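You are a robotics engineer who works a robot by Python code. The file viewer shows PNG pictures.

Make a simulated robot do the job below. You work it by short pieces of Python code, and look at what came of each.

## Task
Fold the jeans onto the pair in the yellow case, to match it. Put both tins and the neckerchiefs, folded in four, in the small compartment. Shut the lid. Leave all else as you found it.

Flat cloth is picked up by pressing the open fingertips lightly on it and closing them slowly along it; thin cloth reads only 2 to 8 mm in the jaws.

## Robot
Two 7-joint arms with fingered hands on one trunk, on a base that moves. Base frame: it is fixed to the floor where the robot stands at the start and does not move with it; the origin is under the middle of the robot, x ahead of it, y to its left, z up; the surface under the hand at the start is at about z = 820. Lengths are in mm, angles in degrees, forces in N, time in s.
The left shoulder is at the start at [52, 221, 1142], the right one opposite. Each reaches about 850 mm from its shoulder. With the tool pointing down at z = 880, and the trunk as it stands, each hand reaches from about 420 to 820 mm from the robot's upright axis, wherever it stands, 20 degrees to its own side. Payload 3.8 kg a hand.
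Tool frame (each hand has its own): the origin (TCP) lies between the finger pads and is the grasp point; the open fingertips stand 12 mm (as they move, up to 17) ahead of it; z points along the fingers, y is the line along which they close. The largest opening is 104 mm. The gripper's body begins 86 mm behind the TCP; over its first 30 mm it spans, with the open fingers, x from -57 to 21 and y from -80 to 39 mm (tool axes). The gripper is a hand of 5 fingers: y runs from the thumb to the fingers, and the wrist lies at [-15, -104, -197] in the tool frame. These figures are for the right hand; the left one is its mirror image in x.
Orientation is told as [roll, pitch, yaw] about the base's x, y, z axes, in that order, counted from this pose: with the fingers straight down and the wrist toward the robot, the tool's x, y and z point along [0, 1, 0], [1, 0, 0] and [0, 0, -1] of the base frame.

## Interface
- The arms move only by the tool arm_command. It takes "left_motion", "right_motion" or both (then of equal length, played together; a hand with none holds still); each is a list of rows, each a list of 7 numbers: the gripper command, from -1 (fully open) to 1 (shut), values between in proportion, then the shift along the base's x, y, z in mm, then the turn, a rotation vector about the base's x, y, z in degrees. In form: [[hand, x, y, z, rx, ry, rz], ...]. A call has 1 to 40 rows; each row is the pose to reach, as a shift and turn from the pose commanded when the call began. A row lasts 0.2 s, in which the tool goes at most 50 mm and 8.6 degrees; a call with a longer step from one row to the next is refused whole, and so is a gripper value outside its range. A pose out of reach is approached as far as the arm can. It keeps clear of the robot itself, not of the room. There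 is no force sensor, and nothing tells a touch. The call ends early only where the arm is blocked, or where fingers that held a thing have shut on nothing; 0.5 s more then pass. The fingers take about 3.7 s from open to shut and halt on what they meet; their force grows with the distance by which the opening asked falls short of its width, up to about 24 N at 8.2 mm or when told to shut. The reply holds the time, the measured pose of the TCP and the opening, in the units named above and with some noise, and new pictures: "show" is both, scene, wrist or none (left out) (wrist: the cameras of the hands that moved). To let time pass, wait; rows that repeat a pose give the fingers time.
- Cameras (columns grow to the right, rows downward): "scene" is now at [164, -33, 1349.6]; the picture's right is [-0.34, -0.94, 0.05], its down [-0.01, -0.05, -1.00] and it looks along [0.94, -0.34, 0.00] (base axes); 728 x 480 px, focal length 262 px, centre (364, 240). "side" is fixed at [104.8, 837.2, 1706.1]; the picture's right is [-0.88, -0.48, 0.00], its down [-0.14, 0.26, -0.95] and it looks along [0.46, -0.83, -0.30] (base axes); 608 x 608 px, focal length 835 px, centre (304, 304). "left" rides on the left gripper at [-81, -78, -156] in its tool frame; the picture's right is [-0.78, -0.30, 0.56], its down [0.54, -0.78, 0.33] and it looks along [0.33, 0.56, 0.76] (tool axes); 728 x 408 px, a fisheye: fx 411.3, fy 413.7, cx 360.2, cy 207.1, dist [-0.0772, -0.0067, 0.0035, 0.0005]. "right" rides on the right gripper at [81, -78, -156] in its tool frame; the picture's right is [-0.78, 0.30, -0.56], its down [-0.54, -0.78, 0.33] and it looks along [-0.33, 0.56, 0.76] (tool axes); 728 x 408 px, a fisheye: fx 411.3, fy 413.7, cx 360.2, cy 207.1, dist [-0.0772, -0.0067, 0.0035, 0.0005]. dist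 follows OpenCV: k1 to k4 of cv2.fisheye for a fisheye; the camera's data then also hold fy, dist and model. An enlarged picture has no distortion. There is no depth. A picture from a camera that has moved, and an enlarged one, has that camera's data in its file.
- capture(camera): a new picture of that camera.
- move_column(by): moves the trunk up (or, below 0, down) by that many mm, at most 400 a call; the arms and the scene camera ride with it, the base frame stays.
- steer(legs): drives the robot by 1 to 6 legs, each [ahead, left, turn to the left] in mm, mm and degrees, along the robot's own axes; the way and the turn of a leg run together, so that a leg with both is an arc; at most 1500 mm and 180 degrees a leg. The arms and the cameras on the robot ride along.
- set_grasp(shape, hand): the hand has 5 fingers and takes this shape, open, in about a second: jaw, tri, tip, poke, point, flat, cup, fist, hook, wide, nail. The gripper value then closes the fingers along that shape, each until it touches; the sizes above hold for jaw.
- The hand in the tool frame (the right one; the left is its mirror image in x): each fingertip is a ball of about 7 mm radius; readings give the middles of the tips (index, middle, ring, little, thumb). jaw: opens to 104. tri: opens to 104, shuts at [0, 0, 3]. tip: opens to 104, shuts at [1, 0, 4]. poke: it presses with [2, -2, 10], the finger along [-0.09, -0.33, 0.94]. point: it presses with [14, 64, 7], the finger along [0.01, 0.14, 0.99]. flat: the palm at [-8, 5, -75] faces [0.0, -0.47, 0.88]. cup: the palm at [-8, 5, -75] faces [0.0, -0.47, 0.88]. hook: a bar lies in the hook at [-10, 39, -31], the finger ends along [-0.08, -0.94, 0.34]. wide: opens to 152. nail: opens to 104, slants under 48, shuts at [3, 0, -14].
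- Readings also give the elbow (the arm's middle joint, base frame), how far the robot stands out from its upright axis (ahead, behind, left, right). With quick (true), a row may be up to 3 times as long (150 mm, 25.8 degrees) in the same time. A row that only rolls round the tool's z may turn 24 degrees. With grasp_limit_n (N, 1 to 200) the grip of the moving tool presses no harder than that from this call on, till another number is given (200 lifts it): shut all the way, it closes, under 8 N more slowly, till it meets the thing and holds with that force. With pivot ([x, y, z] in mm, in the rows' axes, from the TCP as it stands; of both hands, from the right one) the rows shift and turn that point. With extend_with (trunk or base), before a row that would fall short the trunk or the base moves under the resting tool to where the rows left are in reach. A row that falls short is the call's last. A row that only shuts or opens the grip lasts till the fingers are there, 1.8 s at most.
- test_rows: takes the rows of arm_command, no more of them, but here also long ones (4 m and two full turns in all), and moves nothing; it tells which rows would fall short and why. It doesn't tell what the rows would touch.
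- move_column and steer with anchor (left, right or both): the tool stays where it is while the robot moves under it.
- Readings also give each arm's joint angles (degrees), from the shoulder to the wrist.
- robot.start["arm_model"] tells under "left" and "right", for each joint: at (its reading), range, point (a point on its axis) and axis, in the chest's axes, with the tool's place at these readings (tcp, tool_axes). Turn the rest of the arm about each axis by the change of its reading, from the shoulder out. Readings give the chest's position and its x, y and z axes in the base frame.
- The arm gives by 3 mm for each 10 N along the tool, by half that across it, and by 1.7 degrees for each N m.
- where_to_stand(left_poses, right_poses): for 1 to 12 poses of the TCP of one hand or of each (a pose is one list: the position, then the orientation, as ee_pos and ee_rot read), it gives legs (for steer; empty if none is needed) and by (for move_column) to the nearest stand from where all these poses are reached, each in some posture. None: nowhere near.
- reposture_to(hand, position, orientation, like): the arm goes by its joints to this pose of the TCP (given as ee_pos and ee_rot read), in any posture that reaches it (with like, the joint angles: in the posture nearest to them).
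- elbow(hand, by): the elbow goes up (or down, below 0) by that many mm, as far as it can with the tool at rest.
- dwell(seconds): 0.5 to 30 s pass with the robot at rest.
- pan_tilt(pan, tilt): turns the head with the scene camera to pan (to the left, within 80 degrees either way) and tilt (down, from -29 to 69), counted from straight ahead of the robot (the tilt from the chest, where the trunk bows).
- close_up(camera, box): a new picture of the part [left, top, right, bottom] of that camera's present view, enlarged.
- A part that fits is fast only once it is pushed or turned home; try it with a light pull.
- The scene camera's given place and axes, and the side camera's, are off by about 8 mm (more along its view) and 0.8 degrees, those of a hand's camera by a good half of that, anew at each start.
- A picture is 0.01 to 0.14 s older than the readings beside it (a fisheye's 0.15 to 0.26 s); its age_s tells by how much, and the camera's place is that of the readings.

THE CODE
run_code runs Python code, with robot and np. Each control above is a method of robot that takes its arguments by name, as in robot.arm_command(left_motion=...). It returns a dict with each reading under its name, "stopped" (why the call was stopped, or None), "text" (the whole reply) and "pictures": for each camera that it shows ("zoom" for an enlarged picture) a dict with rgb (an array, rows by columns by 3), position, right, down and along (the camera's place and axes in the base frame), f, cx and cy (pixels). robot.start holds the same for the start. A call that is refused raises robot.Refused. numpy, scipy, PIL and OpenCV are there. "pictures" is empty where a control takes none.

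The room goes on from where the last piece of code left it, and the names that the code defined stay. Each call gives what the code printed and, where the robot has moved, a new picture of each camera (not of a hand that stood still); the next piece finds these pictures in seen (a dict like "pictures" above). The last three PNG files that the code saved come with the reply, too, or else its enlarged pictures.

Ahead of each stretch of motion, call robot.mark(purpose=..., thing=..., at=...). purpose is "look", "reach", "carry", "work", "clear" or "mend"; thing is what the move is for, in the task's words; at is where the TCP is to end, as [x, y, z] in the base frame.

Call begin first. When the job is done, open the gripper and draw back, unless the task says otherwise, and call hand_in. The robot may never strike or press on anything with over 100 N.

Request:
begin()

```text
The code runs in /workdir/runs/start0.
time: 0.0
left_ee_pos: [560.0, 103.3, 1313.6]
left_ee_rot: [0.0, 0.0, 0.0]
left_width: 103.8
left_shape: jaw
left_fingertips: [[-6.0, 59.1, 3.3], [11.0, 59.3, 3.8], [27.8, 59.9, -0.6], [43.9, 56.8, -19.5], [0.6, -58.8, 2.2]]
left_joint angles: [135.6, 23.2, -80.7, 64.5, 86.1, -98.5, 41.0]
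left_elbow: [272.1, 309.0, 1314.9]
right_ee_pos: [425.9, -247.6, 1314.9]
right_ee_rot: [0.1, -0.4, 0.1]
right_width: 103.8
right_shape: jaw
right_fingertips: [[6.5, 57.8, 3.6], [-11.3, 59.1, 4.3], [-27.7, 58.6, -0.3], [-42.9, 56.0, -19.6], [0.0, -58.6, 1.9]]
right_joint angles: [154.8, 56.8, -92.9, 96.4, -78.0, 101.6, -139.5]
right_elbow: [154.9, -449.1, 1295.1]
trunk travel left (down, up): [-221.0, 236.0]
robot x, y, heading: [3.9, -1.7, 0.0]
stands out: [640.0, 380.0, 380.0, 520.0]
chest position: [12.7, 0.1, 1147.7]
chest axes: [[0.9892, 0.0, -0.1464], [0.0, 1.0, 0.0], [0.1464, 0.0, 0.9892]]
head pan, tilt: [-20.1, -8.2]
at 0 s; pictures: scene, right, left, side
```

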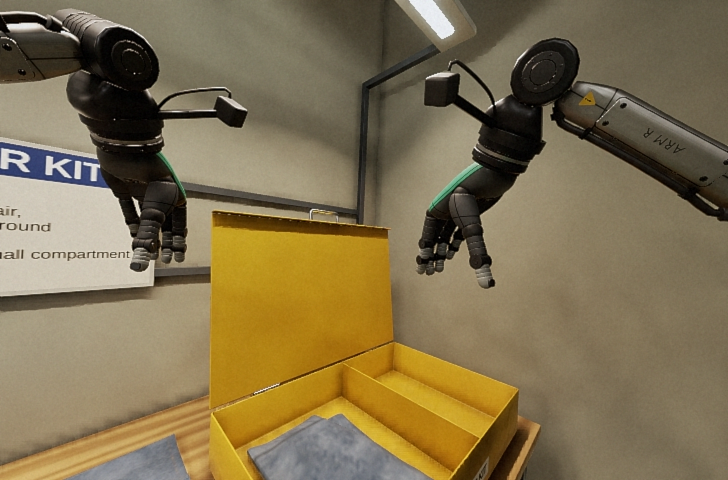

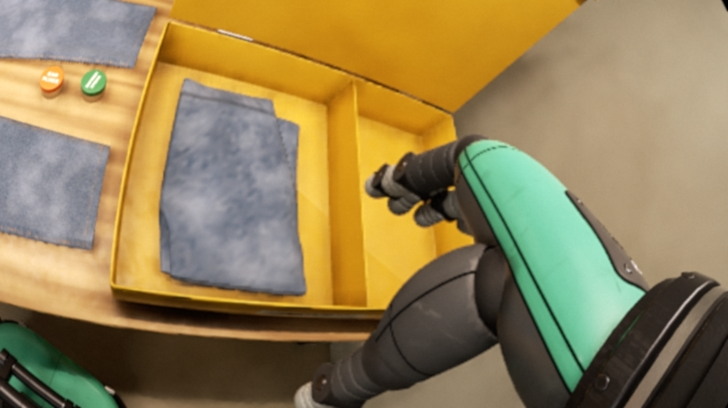

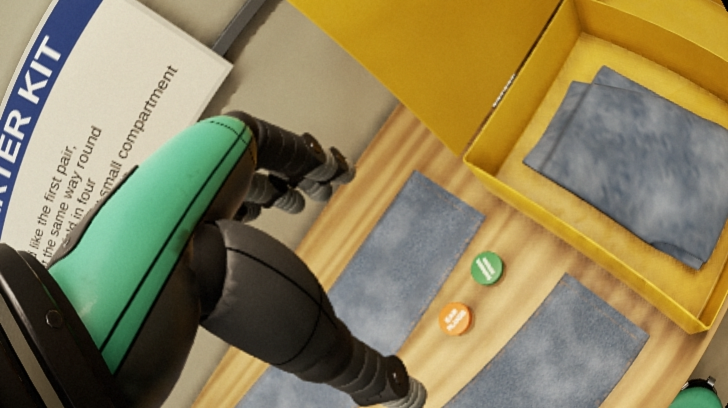

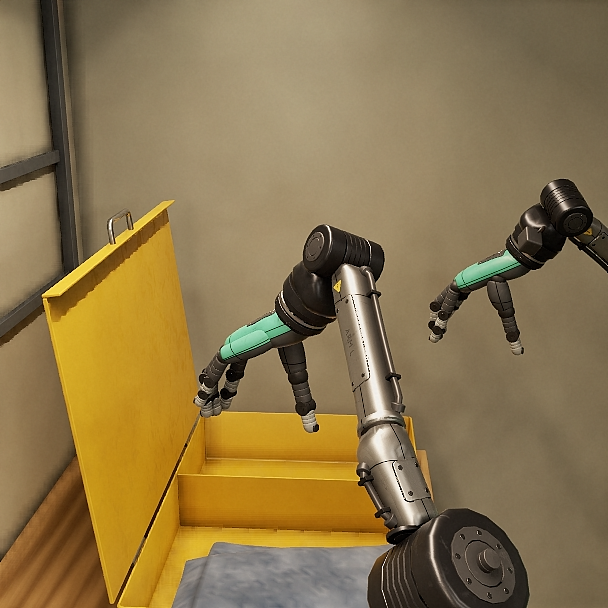

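```python
import numpy as np, json
from PIL import Image
print(robot.start.keys())
print({k:v for k,v in robot.start.items() if k not in ('pictures','text','arm_model')})
print(robot.start['arm_model'])
for k,v in robot.start['pictures'].items(): print(k,{a:b for a,b in v.items() if a!='rgb'})
robot.mark(purpose="look", thing="table with jeans, tins and neckerchiefs", at=[560,103,1314])
r=robot.pan_tilt(pan=25,tilt=35)
print(r['text'])
P0=r['pictures']['scene']
```

```text
dict_keys(['stopped', 'text', 'time', 'left_ee_pos', 'left_ee_rot', 'left_width', 'left_shape', 'left_fingertips', 'left_joint angles', 'left_elbow', 'right_ee_pos', 'right_ee_rot', 'right_width', 'right_shape', 'right_fingertips', 'right_joint angles', 'right_elbow', 'trunk travel left (down, up)', 'robot x, y, heading', 'stands out', 'chest position', 'chest axes', 'head pan, tilt', 'pictures', 'arm_model'])
{'stopped': None, 'time': 0.0, 'left_ee_pos': [560.0, 103.3, 1313.6], 'left_ee_rot': [0.0, 0.0, 0.0], 'left_width': 103.8, 'left_shape': 'jaw', 'left_fingertips': [[-6.0, 59.1, 3.3], [11.0, 59.3, 3.8], [27.8, 59.9, -0.6], [43.9, 56.8, -19.5], [0.6, -58.8, 2.2]], 'left_joint angles': [135.6, 23.2, -80.7, 64.5, 86.1, -98.5, 41.0], 'left_elbow': [272.1, 309.0, 1314.9], 'right_ee_pos': [425.9, -247.6, 1314.9], 'right_ee_rot': [0.1, -0.4, 0.1], 'right_width': 103.8, 'right_shape': 'jaw', 'right_fingertips': [[6.5, 57.8, 3.6], [-11.3, 59.1, 4.3], [-27.7, 58.6, -0.3], [-42.9, 56.0, -19.6], [0.0, -58.6, 1.9]], 'right_joint angles': [154.8, 56.8, -92.9, 96.4, -78.0, 101.6, -139.5], 'right_elbow': [154.9, -449.1, 1295.1], 'trunk travel left (down, up)': [-221.0, 236.0], 'robot x, y, heading': [3.9, -1.7, 0.0], 'stands out': [640.0, 380.0, 380.0, 520.0], 'chest position': [12.7, 0.1, 1147.7], 'chest axes':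 [[0.9892, 0.0, -0.1464], [0.0, 1.0, 0.0], [0.1464, 0.0, 0.9892]], 'head pan, tilt': [-20.1, -8.2]}
{'left': {'at': [135.57, 23.22, -80.7, 64.54, 86.09, -98.48, 41.03], 'range': [[-66.0, 170.0], [-23.0, 147.0], [-147.0, 147.0], [2.0, 144.0], [-164.0, 164.0], [-115.0, 115.0], [-172.0, 172.0]], 'point': [[39.7, 152.1, 0.2], [39.7, 221.2, 0.2], [96.0, 255.7, 57.7], [232.1, 309.5, 203.5], [291.2, 263.4, 282.7], [384.5, 118.6, 424.4], [423.6, 118.5, 385.8]], 'axis': [[0.0, -1.0, 0.0], [-0.7143, 0.0, 0.6998], [-0.6431, -0.3943, -0.6564], [0.7495, -0.1485, -0.6451], [-0.4181, 0.6493, -0.6352], [-0.461, -0.7542, -0.4676], [-0.7126, 0.0005, 0.7016]], 'slides': [False, False, False, False, False, False, False], 'tcp': [516.7, 103.4, 244.6], 'tool_axes': [[0.0005, 1.0, -0.0003], [0.9892, -0.0004, 0.1468], [0.1468, -0.0003, -0.9892]]}, 'right': {'at': [154.82, 56.76, -92.93, 96.38, -78.0, 101.55, -139.49], 'range': [[-66.0, 170.0], [-23.0, 147.0], [-147.0, 147.0], [2.0, 144.0], [-164.0, 164.0], [-115.0, 115.0], [-172.0, 172.0]], 'point': [[39.7, -152.0, 0.2], [39.7, -221.0, 0.2], [60.1, -294.3, 43.7], [119.6, -449.1, 166.8], [167.0, -405.0, 254.6], [250.2, -263.0, 405.1], [289.7, -262.9, 366.8]], 'axis': [[0.0, -1.0, 0.0], [0.9051, 0.0, -0.4253], [0.2331, -0.8364, 0.4961], [-0.8857, 0.0281, 0.4634], [0.3732, 0.6369, 0.6746], [-0.4543, 0.7594, -0.4657], [0.7178, 0.0024, -0.6963]], 'slides': [False, False, False, False, False, False, False], 'tcp': [383.8, -247.5, 226.3], 'tool_axes': [[-0.0027, 1.0, 0.0008], [0.988, 0.0025, 0.1542], [0.1542, 0.0012, -0.988]]}}
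scene {'position': array([ 164. ,  -33. , 1349.6]), 'right': array([-0.3394, -0.9393,  0.0502]), 'down': array([-0.013 , -0.0487, -0.9987]), 'along': array([ 0.9406, -0.3396,  0.0043]), 'f': 261.9, 'cx': 364.0, 'cy': 240.0, 'age_s': 0.07}
right {'position': array([ 346.7, -167.2, 1471.1]), 'right': array([ 0.2943, -0.7754,  0.5587]), 'down': array([-0.7725, -0.5372, -0.3386]), 'along': array([ 0.5626, -0.3318, -0.7572]), 'f': 411.3, 'cx': 360.2, 'cy': 207.1, 'fy': 413.7, 'dist': array([-0.0772, -0.0067,  0.0035,  0.0005]), 'model': 'fisheye', 'age_s': 0.241}
left {'position': array([ 482. ,   22.3, 1469.2]), 'right': array([-0.2956, -0.7767, -0.5561]), 'down': array([-0.777 ,  0.5342, -0.333 ]), 'along': array([ 0.5558,  0.3337, -0.7614]), 'f': 411.3, 'cx': 360.2, 'cy': 207.1, 'fy': 413.7, 'dist': array([-0.0772, -0.0067,  0.0035,  0.0005]), 'model': 'fisheye', 'age_s': 0.194}
side {'position': array([ 104.8,  837.2, 1706.1]), 'right': array([-0.8753, -0.4836,  0.    ]), 'down': array([-0.145 ,  0.2624, -0.954 ]), 'along': array([ 0.4614, -0.835 , -0.2997]), 'f': 835.2, 'cx': 304.0, 'cy': 304.0, 'age_s': 0.08}
time: 1.5
left_ee_pos: [559.9, 103.3, 1313.6]
left_ee_rot: [0.0, 0.0, 0.0]
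left_width: 103.8
left_shape: jaw
left_fingertips: [[-6.0, 59.1, 3.3], [11.0, 59.3, 3.8], [27.8, 59.9, -0.6], [43.9, 56.8, -19.5], [0.6, -58.8, 2.2]]
left_joint angles: [135.6, 23.2, -80.7, 64.5, 86.1, -98.5, 41.0]
left_elbow: [272.1, 309.0, 1314.9]
right_ee_pos: [425.8, -247.7, 1315.0]
right_ee_rot: [0.1, -0.4, 0.1]
right_width: 103.8
right_shape: jaw
right_fingertips: [[6.5, 57.8, 3.6], [-11.3, 59.1, 4.3], [-27.7, 58.6, -0.3], [-42.9, 56.0, -19.6], [0.0, -58.6, 1.9]]
right_joint angles: [154.8, 56.8, -92.9, 96.4, -78.0, 101.6, -139.5]
right_elbow: [154.9, -449.1, 1295.1]
trunk travel left (down, up): [-221.0, 236.0]
robot x, y, heading: [3.9, -1.7, 0.0]
stands out: [640.0, 380.0, 380.0, 520.0]
chest position: [12.6, 0.0, 1147.7]
chest axes: [[0.9892, 0.0, -0.1464], [0.0, 1.0, 0.0001], [0.1464, -0.0001, 0.9892]]
head pan, tilt: [25.0, 35.0]
at 2 s; pictures: scene, side
```

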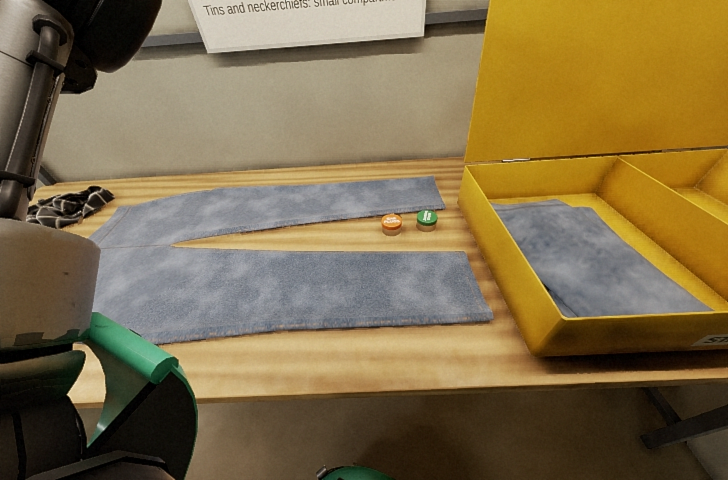

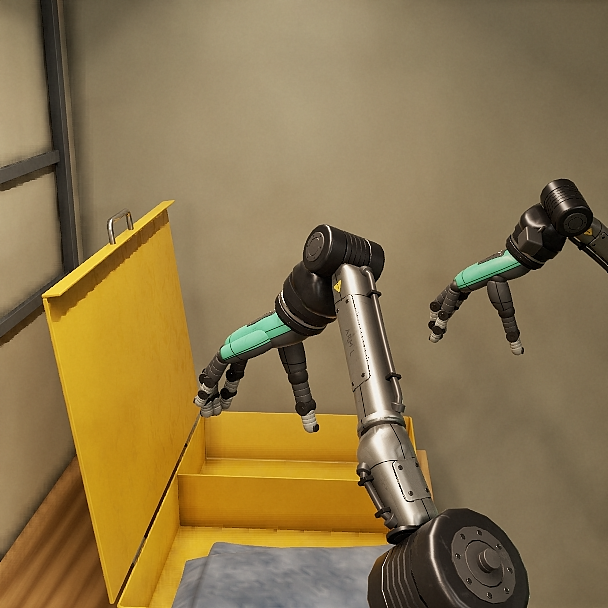

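```python
import cv2, os
from scipy.spatial.transform import Rotation as Rot
def save(p,name):
    Image.fromarray(np.asarray(p['rgb'] if isinstance(p,dict) else p).astype(np.uint8)).save(name)
def ray(p,u,v):
    if p.get('model')=='fisheye':
        K=np.array([[p['f'],0,p['cx']],[0,p['fy'],p['cy']],[0,0,1]])
        x,y=cv2.fisheye.undistortPoints(np.array([[[u,v]]],float),K,np.array(p['dist'],float))[0,0]
    else:
        x=(u-p['cx'])/p['f']; y=(v-p['cy'])/p.get('fy',p['f'])
    d=np.array(p['right'])*x+np.array(p['down'])*y+np.array(p['along'])
    return d/np.linalg.norm(d)
def hit(p,u,v,z):
    d=ray(p,u,v); o=np.array(p['position'])
    return o+d*(z-o[2])/d[2]
def proj(p,X):
    X=np.atleast_2d(np.array(X,float))-np.array(p['position'])
    c=np.stack([X@np.array(p['right']),X@np.array(p['down']),X@np.array(p['along'])],-1)
    if p.get('model')=='fisheye':
        rr=np.hypot(c[:,0],c[:,1]); th=np.arctan2(rr,c[:,2]); k=p['dist']
        td=th*(1+k[0]*th**2+k[1]*th**4+k[2]*th**6+k[3]*th**8)
        s=td/np.maximum(rr,1e-9)
        return np.stack([p['cx']+p['f']*c[:,0]*s,p['cy']+p['fy']*c[:,1]*s],-1)
    cz=np.where(c[:,2]>1,c[:,2],np.nan)
    return np.stack([p['cx']+p['f']*c[:,0]/cz,p['cy']+p.get('fy',p['f'])*c[:,1]/cz],-1)
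def tri(obs):
    A=np.zeros((3,3));b=np.zeros(3)
    for p,u,v in obs:
        d=ray(p,u,v);M=np.eye(3)-np.outer(d,d);A+=M;b+=M@np.array(p['position'])
    X=np.linalg.solve(A,b)
    return X,[round(float(np.linalg.norm(np.cross(X-np.array(p['position']),ray(p,u,v)))),1) for p,u,v in obs]
def ortho(p,x0,x1,y0,y1,z,s=1.0,grid=50):
    # top view: up = +x, left = +y
    xs=np.arange(x1,x0,-1/s); ys=np.arange(y1,y0,-1/s)
    Y,X=np.meshgrid(ys,xs)
    uv=proj(p,np.stack([X.ravel(),Y.ravel(),np.full(X.size,z)],-1))
    uv=np.nan_to_num(uv,nan=-10)
    im=cv2.remap(np.ascontiguousarray(p['rgb']),uv[:,0].reshape(X.shape).astype(np.float32),uv[:,1].reshape(X.shape).astype(np.float32),cv2.INTER_CUBIC)
    if grid:
        ov=im.copy()
        for x in np.arange(np.ceil(x0/grid)*grid,x1,grid):
            r_=int((x1-x)*s); cv2.line(ov,(0,r_),(im.shape[1],r_),(255,255,255),1)
        for y in np.arange(np.ceil(y0/grid)*grid,y1,grid):
            c_=int((y1-y)*s); cv2.line(ov,(c_,0),(c_,im.shape[0]),(255,255,255),1)
        im=cv2.addWeighted(im,0.75,ov,0.25,0)
        for x in np.arange(np.ceil(x0/grid)*grid,x1,grid):
            cv2.putText(im,str(int(x)),(2,int((x1-x)*s)-2),cv2.FONT_HERSHEY_SIMPLEX,0.38,(0,255,255),1)
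        for y in np.arange(np.ceil(y0/grid)*grid,y1,grid):
            cv2.putText(im,str(int(y)),(int((y1-y)*s)+2,12),cv2.FONT_HERSHEY_SIMPLEX,0.38,(0,255,255),1)
    return im
def zoom(cam,box):
    return robot.close_up(camera=cam,box=box)['pictures']['zoom']
np.set_printoptions(precision=1,suppress=True)
Z1=zoom('scene',[440,130,728,370]); save(Z1,'z1.png')
Z2=zoom('right',[130,50,350,310]); save(Z2,'z2.png')
Z3=zoom('left',[480,30,728,290]); save(Z3,'z3.png')
print(Z1['rgb'].shape,Z2['rgb'].shape,{a:b for a,b in Z1.items() if a!='rgb'})
```

```text
(480, 728, 3) (728, 728, 3) {'position': array([ 150.3,   40.7, 1274.6]), 'right': array([ 0.4, -0.9, -0.1]), 'down': array([-0.6, -0.2, -0.7]), 'along': array([ 0.7,  0.3, -0.7]), 'f': 523.9, 'cx': 0.0, 'cy': 220.0, 'age_s': 0.083}
at 2 s; pictures: z1.png, z2.png, z3.png
```

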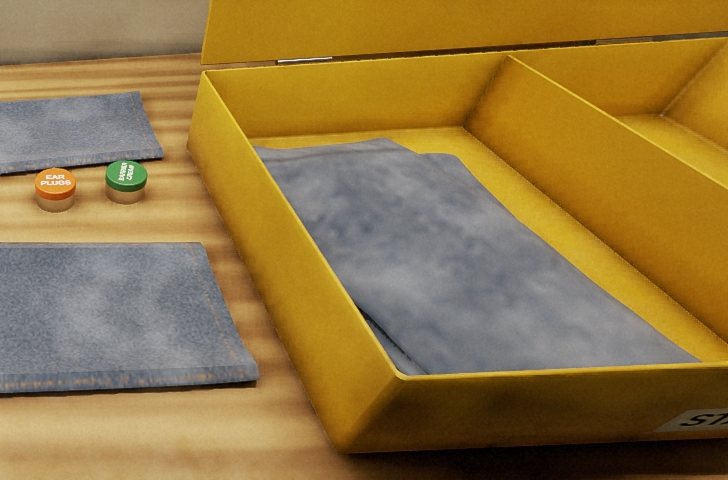

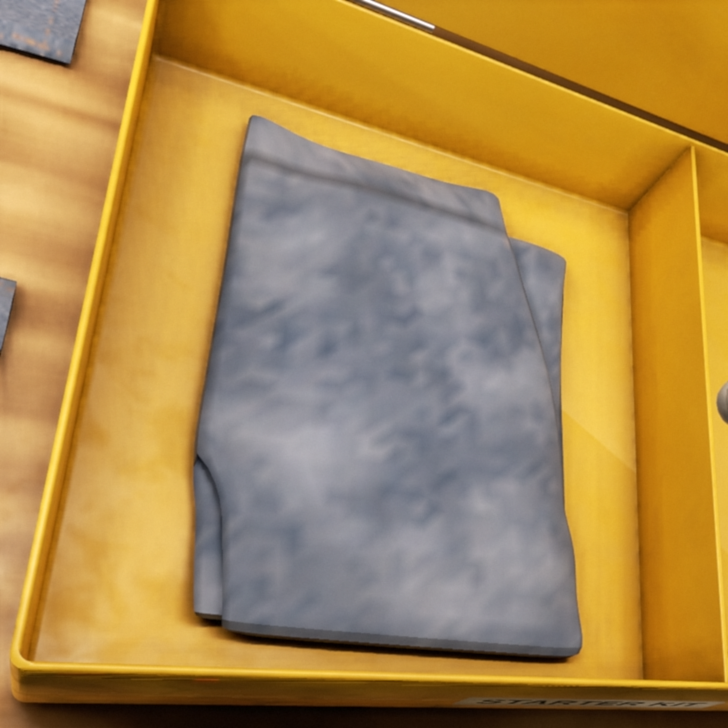

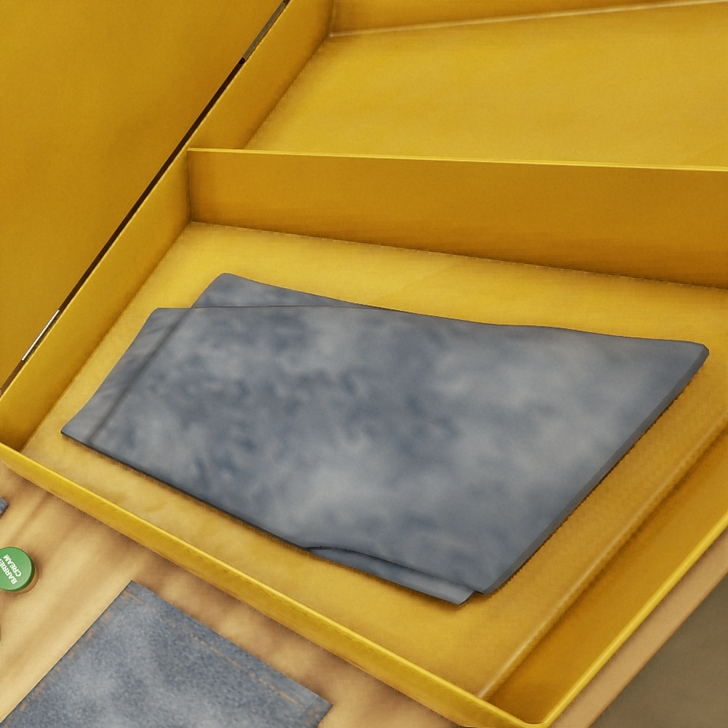

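```python
Z4=zoom('left',[0,0,260,408]); save(np.rot90(Z4['rgb'],-1),'z4.png')
save(ortho(P0,200,1000,-500,1200,820,0.8),'o1.png')
save(ortho(Z2,300,850,-350,100,835,1.6),'o2.png')
```

```text
at 2 s; pictures: z4.png, o1.png, o2.png
```

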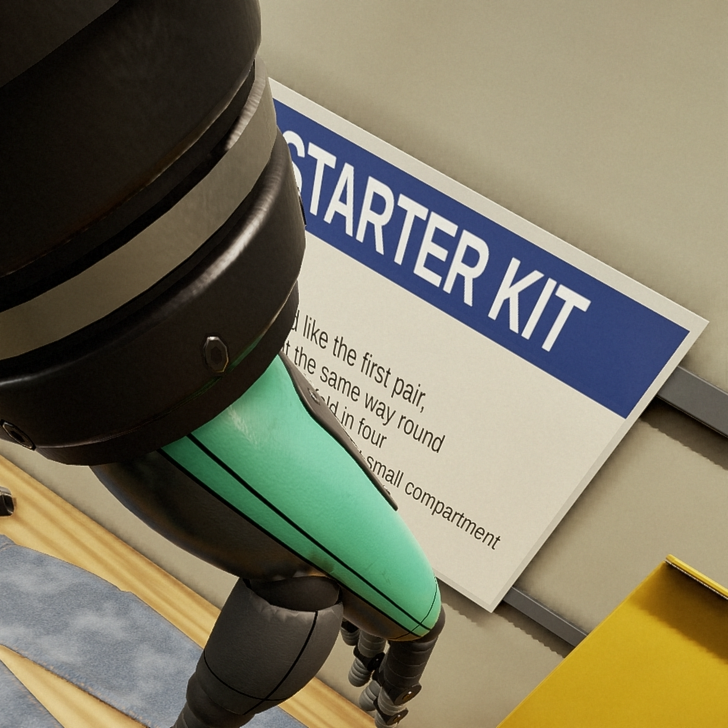

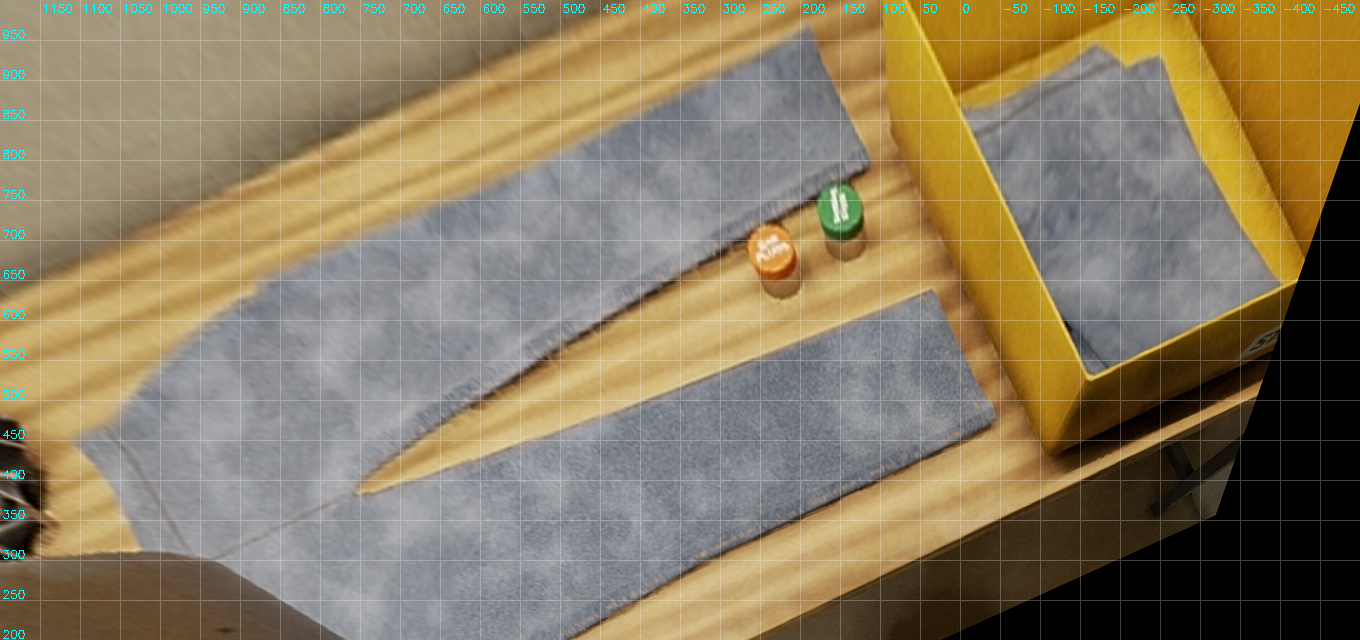

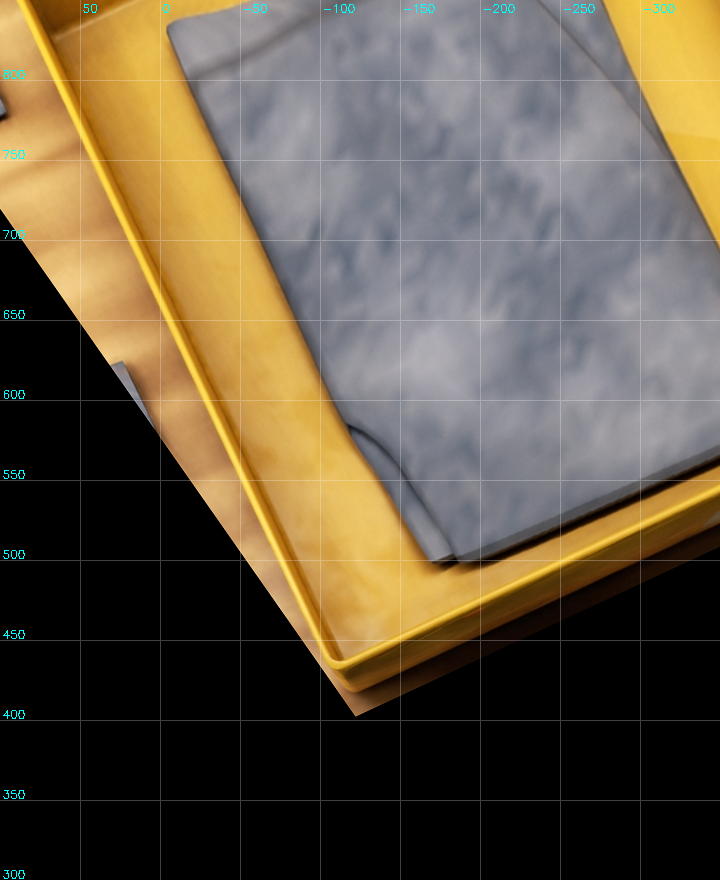

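```python
robot.mark(purpose="look", thing="sign and the left end of the table", at=[560,103,1314])
r=robot.pan_tilt(pan=42,tilt=14)
P1=r['pictures']['scene']
save(P1,'p1.png')
```

```text
at 3 s; pictures: scene, side, p1.png
```

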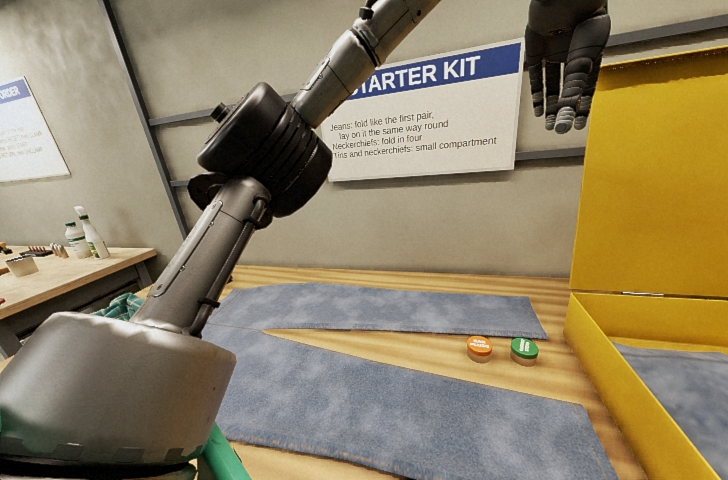

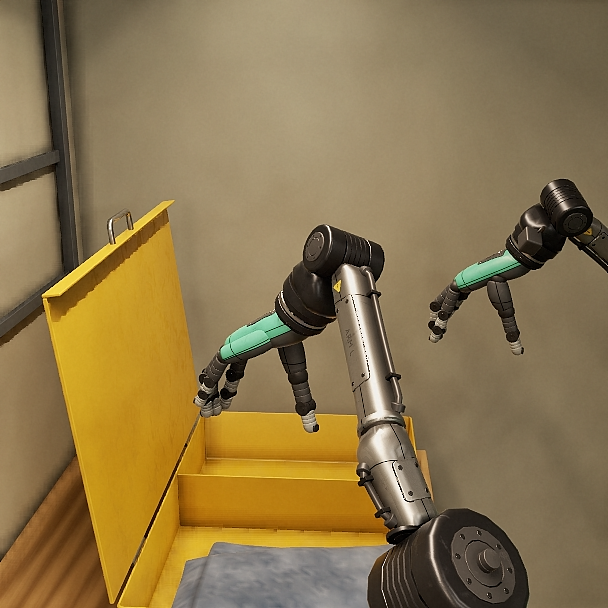

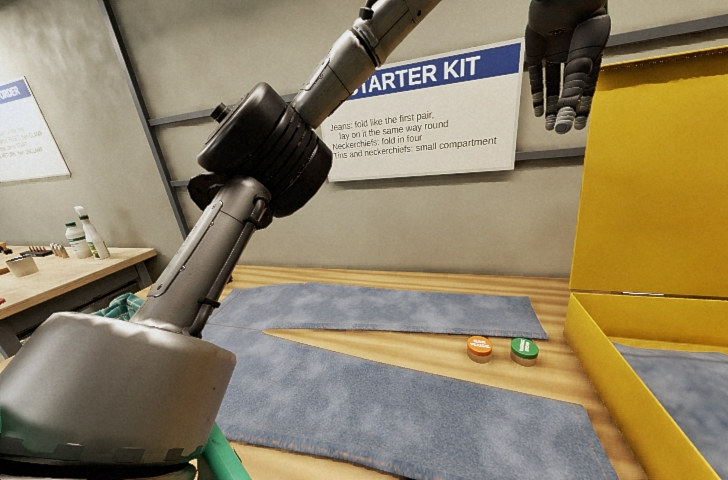

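```python
A1=zoom('right',[145,190,235,290]); save(A1,'a1.png')
A2=zoom('right',[235,85,315,165]); save(A2,'a2.png')
A3=zoom('left',[640,205,728,290]); save(A3,'a3.png')
```

```text
at 3 s; pictures: a1.png, a2.png, a3.png
```

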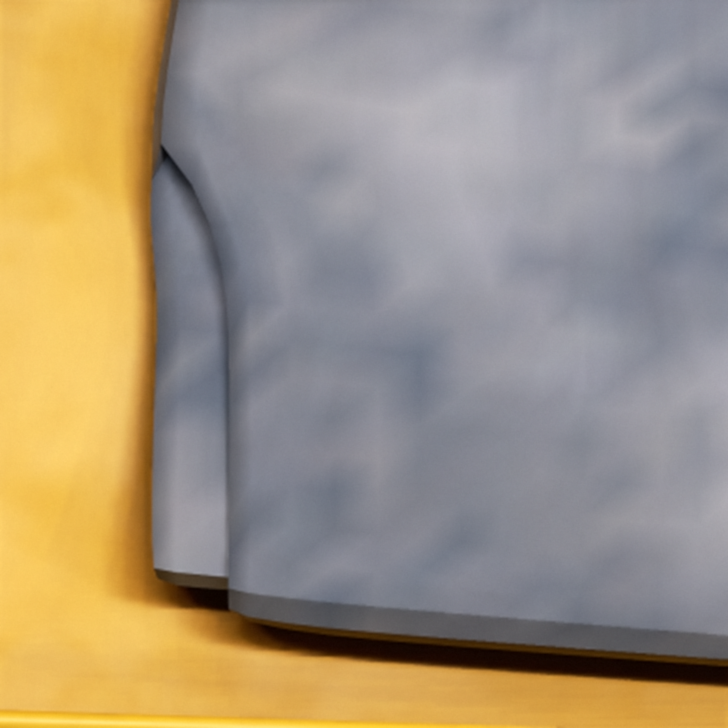

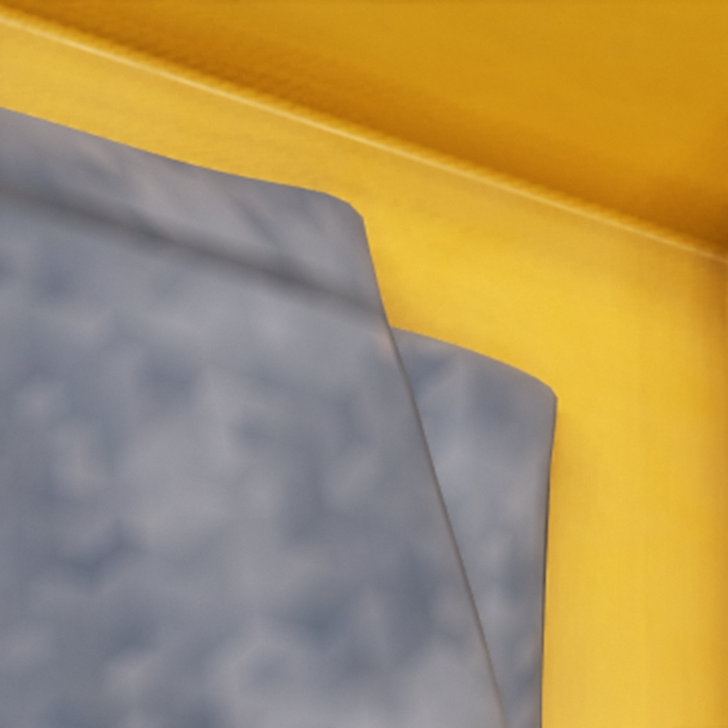

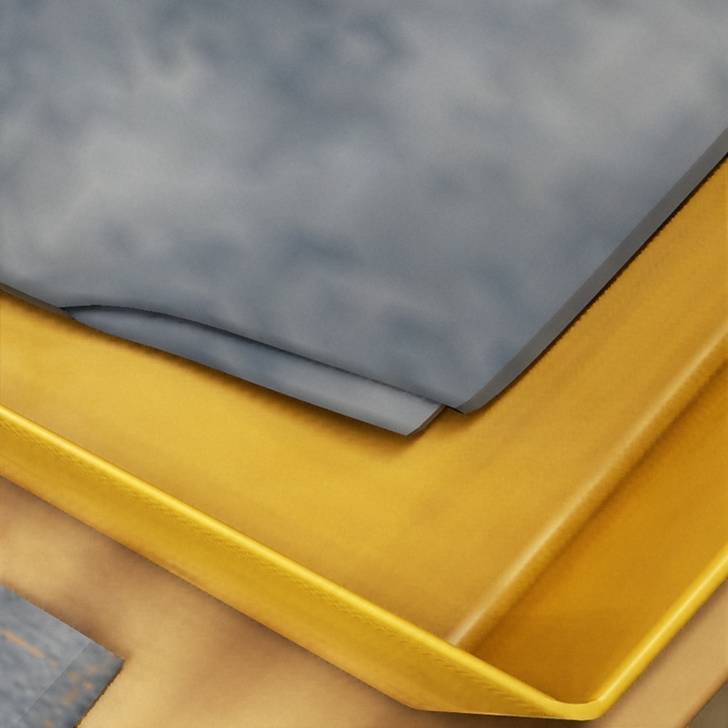

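```python
A4=zoom('left',[510,55,630,180]); save(A4,'a4.png')
A5=zoom('side',[160,500,300,608]); save(A5,'a5.png')
A6=zoom('scene',[590,320,728,480]); save(A6,'a6.png')
```

```text
at 3 s; pictures: a4.png, a5.png, a6.png
```

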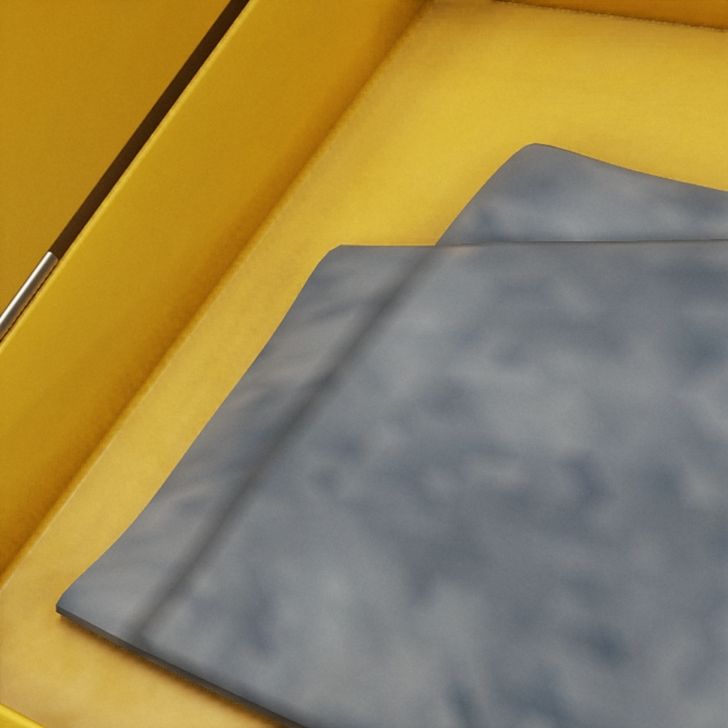

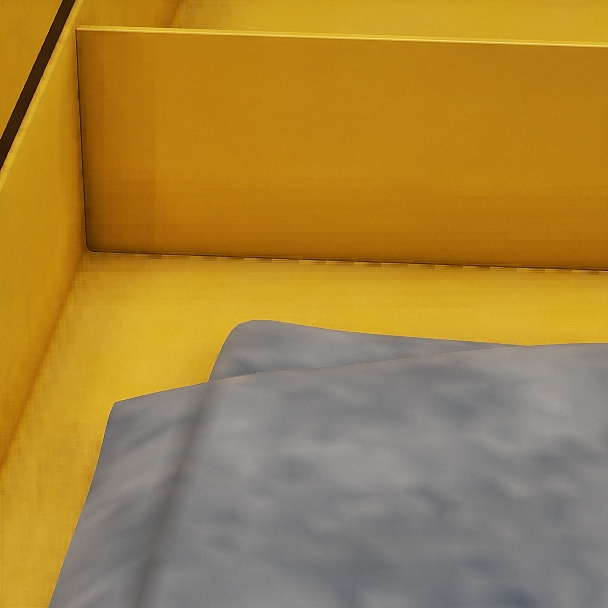

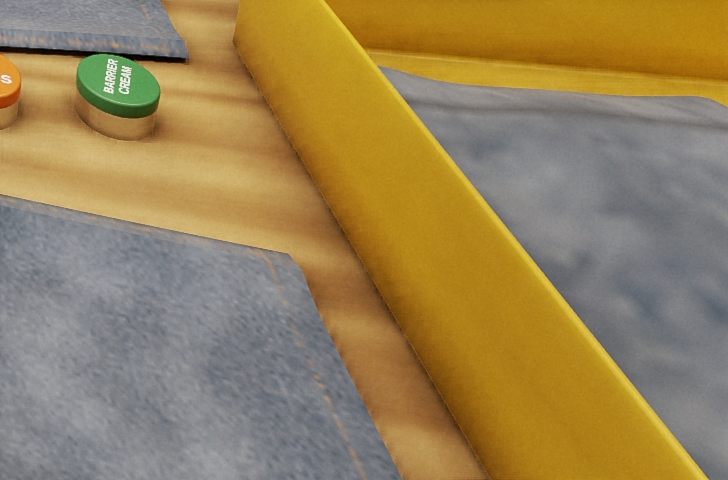

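```python
S=robot.start['pictures']; s0,sr,sl,sd=S['scene'],S['right'],S['left'],S['side']
pts={
'rimBL':[(P0,465,166),(s0,212,411),(sl,465,161),(sr,169,20),(sd,118,605)],
'rimFL':[(P0,566,318),(sl,697,331),(sr,111,287)],
'divB':[(P0,618,155),(s0,343,363),(sr,354,81),(sd,178,476)],
'rimBR':[(s0,394,342),(sr,452,115),(sd,200,412)],
'rimFR':[(s0,518,391),(sd,411,417)],
'lidTL':[(s0,212,212),(sd,43,295)],
'lidTR':[(s0,388,229),(sd,173,201)],
'handle':[(s0,323,210),(sd,120,213)],
'orange':[(P0,391.5,219.5),(P1,479,343.5),(sl,455,319),(sr,51,78)],
'green':[(P0,427,216.5),(P1,524.5,345.5),(sl,487,268),(sr,94,82)],
'hemNearOut':[(P0,493,319),(sl,649,337),(sr,92,247)],
'hemNearIn':[(P0,465,251),(sl,567,273),(sr,109,146),(P1,582,404)],
'hemFarIn':[(P0,445,207),(sl,485,216),(sr,134,66),(P1,548,337)],
'hemFarOut':[(P0,434,176),(sl,415,170),(sr,156,7),(P1,528,296)],
'modelWaistL':[(Z2,253,116),(Z3,62,431)],
'modelWaistR':[(Z2,497,193),(Z3,155,309)],
'modelFoldR':[(Z2,581,648),(Z3,707,347)],
'modelFoldL':[(Z2,222,620),(Z3,484,588)],
'modelFarR':[(Z2,565,258),(Z3,225,273)],
'floorBL':[(Z2,629,210),(Z3,190,222)],
}
W={}
for k,o in pts.items():
    W[k],e=tri(o); print(k,W[k],e)
for a,b in [('rimFL','rimBL'),('rimBR','rimBL'),('rimFR','rimFL'),('rimFR','rimBR'),('lidTR','lidTL')]:
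    d=W[b]-W[a]; print(a,b,np.linalg.norm(d),np.degrees(np.arctan2(d[1],d[0])))
```

```text
rimBL [833.3  74.7 938.7] [10.8, 9.2, 11.7, 5.6, 6.8]
rimFL [ 421.1 -112.8  942.1] [6.2, 2.2, 7.9]
divB [ 997.8 -278.5  935.9] [13.0, 7.7, 9.8, 12.3]
rimBR [1132.6 -539.6  932.9] [7.0, 7.0, 12.7]
rimFR [ 690.6 -692.5  952.8] [7.4, 7.4]
lidTL [ 891.5  102.7 1399.4] [2.7, 2.7]
lidTR [1133.5 -483.9 1403. ] [0.8, 0.8]
handle [1014.4 -191.8 1442.3] [2.2, 2.2]
orange [644.3 215.2 860.6] [4.2, 9.1, 10.1, 2.9]
green [693.8 135.  857.5] [6.3, 10.8, 11.3, 4.2]
hemNearOut [459.1 -49.7 844.9] [9.8, 8.9, 4.7]
hemNearIn [620.5  27.2 840.6] [5.8, 12.5, 2.8, 10.6]
hemFarIn [786.1 103.5 832.6] [8.4, 13.7, 3.9, 9.8]
hemFarOut [947.2 178.1 833.4] [5.2, 13.0, 1.6, 10.4]
modelWaistL [804.1 -15.2 874.2] [0.8, 0.8]
modelWaistR [ 872.8 -177.5  883.4] [0.0, 0.0]
modelFoldR [ 578.6 -388.6  889.2] [0.7, 0.7]
modelFoldL [ 491.5 -184.9  885.2] [2.2, 2.2]
modelFarR [ 858.8 -248.6  885.5] [0.6, 0.6]
floorBL [ 961.2 -277.8  869.9] [0.6, 0.6]
rimFL rimBL 452.8220003174911 24.453110579120537
rimBR rimBL 683.2973542428208 115.97800063996385
rimFR rimFL 639.3960138159148 114.92703219822255
rimFR rimBR 468.17581472805966 19.08678582245467
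lidTR lidTL 634.5307780592808 112.41883288173689
at 3 s; pictures: none, as the robot has not moved
```

```python
TH=np.radians(25.0)
Uh=np.array([np.cos(TH),np.sin(TH),0]);Vh=np.array([-np.sin(TH),np.cos(TH),0]);Zh=np.array([0,0,1.])
def T2B(u,v,z): return u*Uh+v*Vh+z*Zh
def B2T(X): X=np.array(X,float); return np.array([X@Uh,X@Vh,X[...,2]]).T
for k in W: print(k,B2T(W[k]))
R0=np.array([[0,1,0],[1,0,0],[0,0,-1.]]).T
def rpy2R(r): return Rot.from_euler('xyz',r,degrees=True).as_matrix()@R0
def R2rpy(R): return Rot.from_matrix(R@R0.T).as_euler('xyz',degrees=True)
for yaw,pit in [(0,0),(20,0),(20,-15),(20,-30)]:
    L=list(T2B(850,770,835))+[0,pit,25+yaw]; Rr=list(T2B(910,-170,835))+[0,pit,25-yaw]
    r=robot.where_to_stand(left_poses=[L],right_poses=[Rr])
    print(yaw,pit,r['text'])
print(r.keys())
```

```text
rimBL [ 786.8 -284.5  938.7]
rimFL [ 334.  -280.2  942.1]
divB [ 786.6 -674.1  935.9]
rimBR [ 798.5 -967.7  932.9]
rimFR [ 333.2 -919.5  952.8]
lidTL [ 851.4 -283.7 1399.4]
lidTR [ 822.8 -917.6 1403. ]
handle [ 838.3 -602.6 1442.3]
orange [674.9 -77.2 860.6]
green [ 685.8 -170.8  857.5]
hemNearOut [ 395.1 -239.1  844.9]
hemNearIn [ 573.9 -237.6  840.6]
hemFarIn [ 756.2 -238.4  832.6]
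hemFarOut [ 933.7 -238.9  833.4]
modelWaistL [ 722.4 -353.6  874.2]
modelWaistR [ 716.  -529.7  883.4]
modelFoldR [ 360.2 -596.8  889.2]
modelFoldL [ 367.3 -375.3  885.2]
modelFarR [ 673.2 -588.3  885.5]
floorBL [ 753.8 -658.   869.9]
0 0 legs: [[75.0, 300.0, 0.0], [0.0, 0.0, 30.0]]
by: -100.0
20 0 legs: [[75.0, 300.0, 0.0], [0.0, 0.0, 30.0]]
by: -100.0
20 -15 legs: [[75.0, 300.0, 0.0], [0.0, 0.0, 30.0]]
by: -100.0
20 -30 legs: [[75.0, 300.0, 0.0], [0.0, 0.0, 15.0]]
by: -100.0
dict_keys(['stopped', 'text', 'legs', 'by', 'pictures'])
at 3 s; pictures: scene, side
```

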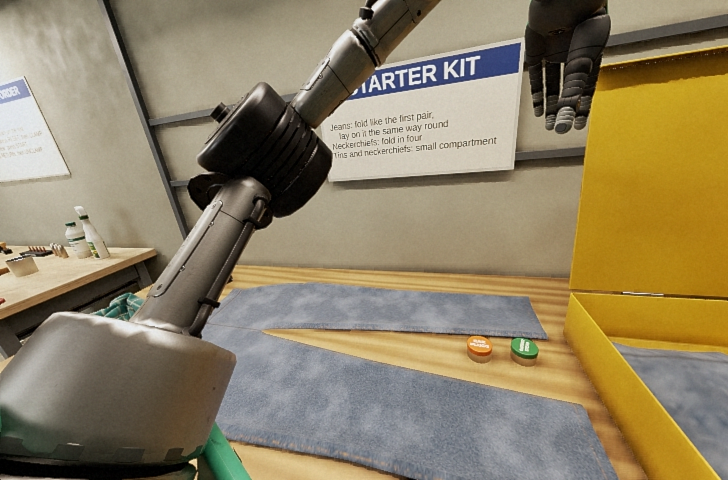

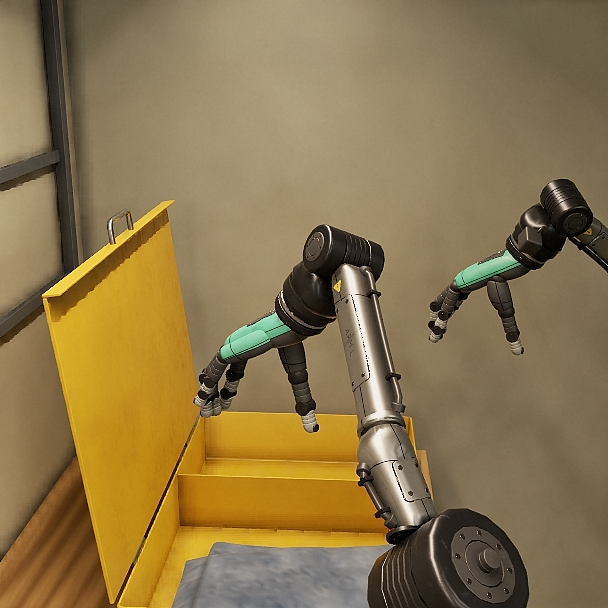

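```python
robot.mark(purpose="look", thing="room between trunk and table edge", at=[560,103,1314])
r=robot.pan_tilt(pan=0,tilt=52)
P2=r['pictures']['scene']
print({a:b for a,b in P2.items() if a!='rgb'})
A7=zoom('right',[0,270,200,408]); save(A7,'a7.png')
```

```text
{'position': array([ 140.5,   -0.2, 1249.3]), 'right': array([-0., -1.,  0.]), 'down': array([-0.9,  0. , -0.5]), 'along': array([ 0.5, -0. , -0.9]), 'f': 261.9, 'cx': 364.0, 'cy': 240.0, 'age_s': 0.067}
at 4 s; pictures: scene, side, a7.png
```

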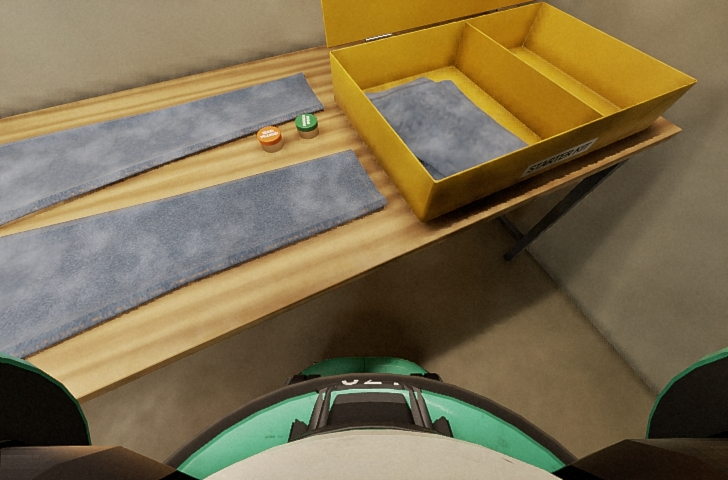

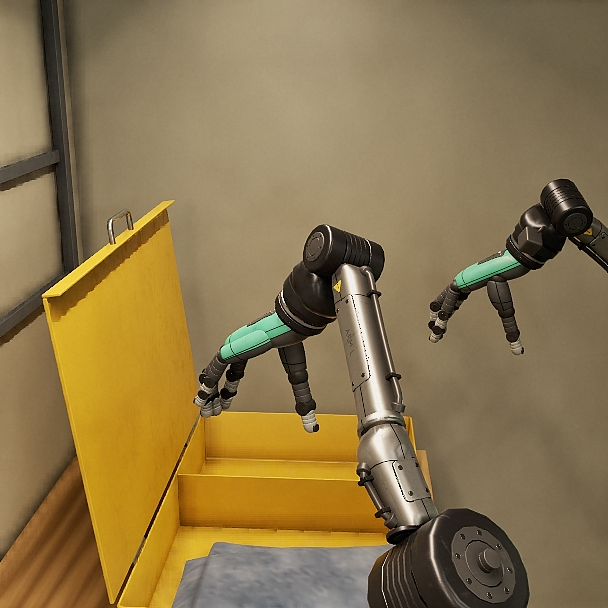

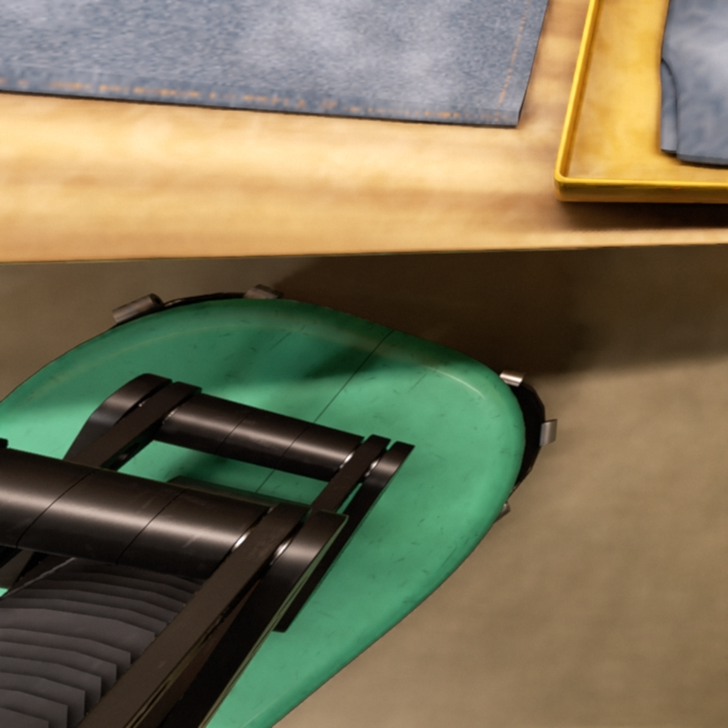

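```python
def hity(p,u,v,y):
    d=ray(p,u,v);o=np.array(p['position']);return o+d*(y-o[1])/d[1]
# symmetric pair on the small cylinder
from scipy.optimize import least_squares
def sym(p,a,b):
    f=lambda x: np.r_[proj(p,[x[0],x[1],x[2]])[0]-a, proj(p,[x[0],-x[1],x[2]])[0]-b]
    s=least_squares(f,[200,80,400]);return s.x,s.fun
print('low link',sym(A7,(145,375),(412,445)))
print('wheel',sym(A7,(262,292),(512,379)))
for uv in [(50,480),(100,490),(160,505)]: print(uv,hity(A7,*uv,0))
for y in(-70,-85,-100):print(y,hity(A7,345,515,y))
A8=zoom('right',[0,330,90,408]); save(A8,'a8.png')
A9=zoom('left',[640,350,728,408]); save(A9,'a9.png')
A10=zoom('scene',[250,340,480,480]); save(A10,'a10.png')
print([B2T(hit(P2,u,v,820)) for u,v in [(80,398),(400,256),(682,128)]])
```

```text
low link (array([153.9, 128.6, 431. ]), array([ 0.2, -0.8, -0.2,  0.9]))
wheel (array([217.6, 183.9, 123.9]), array([-0.8,  2.4,  0.9, -2.7]))
(50, 480) [181.5   0.  866.3]
(100, 490) [157.    0.  775.8]
(160, 505) [109.1   0.  605.5]
-70 [-138.6  -70.  -445.6]
-85 [ -63.7  -85.  -149.9]
-100 [  11.2 -100.   145.9]
[array([286.4, 306.1, 820. ]), array([ 290.5, -208.4,  820. ]), array([  303.9, -1017.9,   820. ])]
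at 4 s; pictures: a8.png, a9.png, a10.png
```

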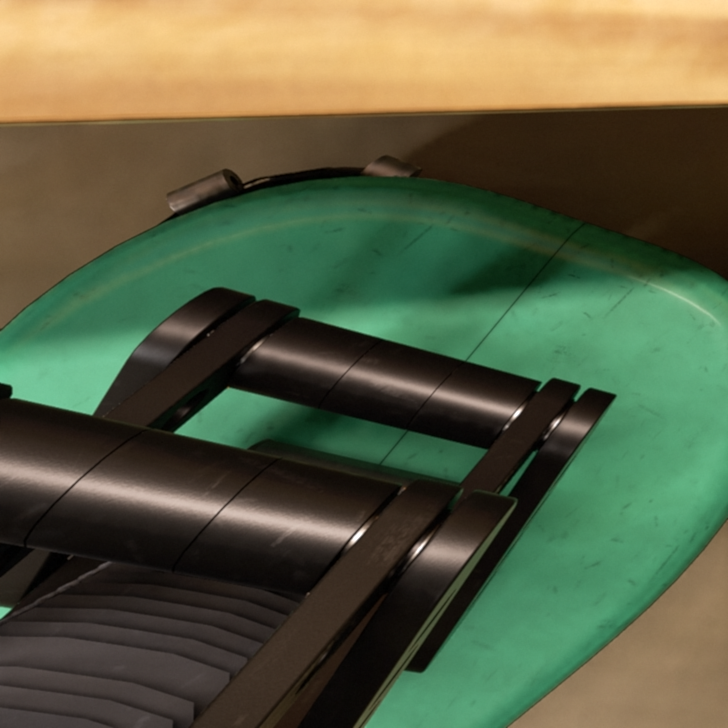

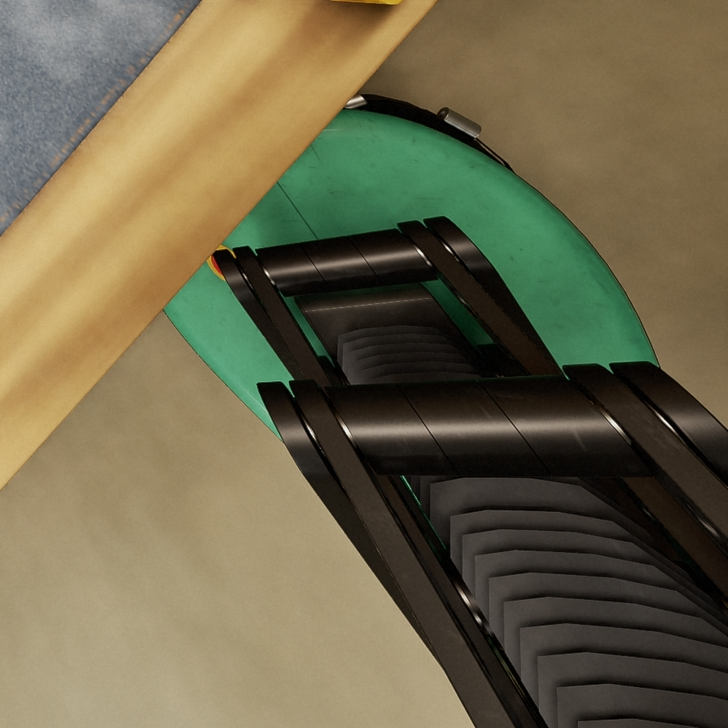

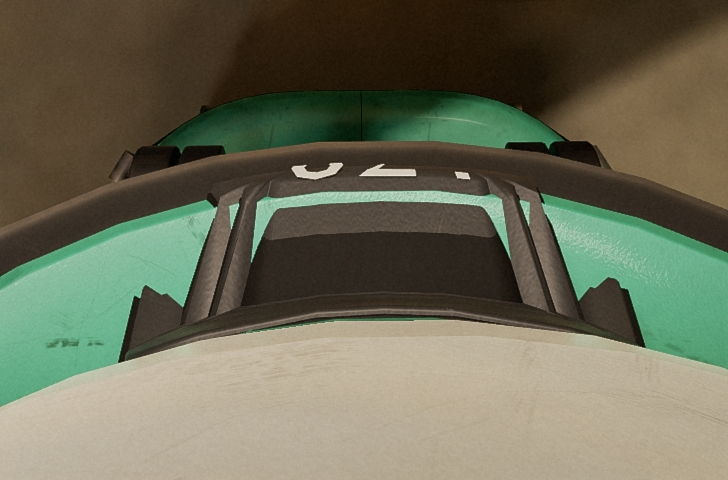

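```python
print(tri([(A8,517,497),(A9,258,383),(A10,593,142)]))
print(tri([(A8,517,497),(A9,258,383)]))
print(tri([(A8,614,392),(A9,214,250)]))
print(sym(A9,(652,363),(258,383)),sym(A10,(138,147),(593,142)))
for by in (0,):
  for x,y in [(650,470),(700,470),(750,470),(800,470),(750,221),(800,221),(850,221)]:
    for pit,yaw in [(0,20),(-20,20),(-40,20)]:
      r=robot.where_to_stand(left_poses=[[x,y,835,0,pit,yaw]],right_poses=[[x,-y,835,0,pit,-yaw]])
      print(x,y,pit,yaw,r['legs'],r['by'])
```

```text
(array([201. , -42.7, 928.9]), [98.4, 139.2, 58.6])
(array([ 328. ,  -50.8, 1225.4]), [113.0, 113.0])
(array([ 307.5,  -46.4, 1053.4]), [111.7, 111.7])
(array([258.5, -86.3, 975. ]), array([-0.2, -3.4,  0.3,  4.3])) (array([   84323.3,   458906.3, -1875569. ]), array([-4.9, -2.2, -4.9,  2.2]))
650 470 0 20 [[75.0, 0.0, 0.0]] 0.0
650 470 -20 20 [] -100.0
650 470 -40 20 [] 0.0
700 470 0 20 [[75.0, 0.0, 0.0]] -100.0
700 470 -20 20 [] -100.0
700 470 -40 20 [] -100.0
750 470 0 20 [[150.0, 0.0, 0.0]] -100.0
750 470 -20 20 [[75.0, 0.0, 0.0]] -100.0
750 470 -40 20 [] -200.0
800 470 0 20 [[225.0, -75.0, 0.0]] -100.0
800 470 -20 20 [[150.0, 0.0, 0.0]] -100.0
800 470 -40 20 [] -200.0
750 221 0 20 [[75.0, 0.0, 0.0]] -100.0
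750 221 -20 20 [[75.0, 0.0, 0.0]] 0.0
750 221 -40 20 [] -100.0
800 221 0 20 [[150.0, 0.0, 0.0]] -100.0
800 221 -20 20 [[75.0, 0.0, 0.0]] -100.0
800 221 -40 20 [] -200.0
850 221 0 20 [[225.0, -75.0, 0.0]] -100.0
850 221 -20 20 [[150.0, 0.0, 0.0]] -100.0
850 221 -40 20 [[75.0, 0.0, 0.0]] -100.0
at 4 s; pictures: scene, side
```

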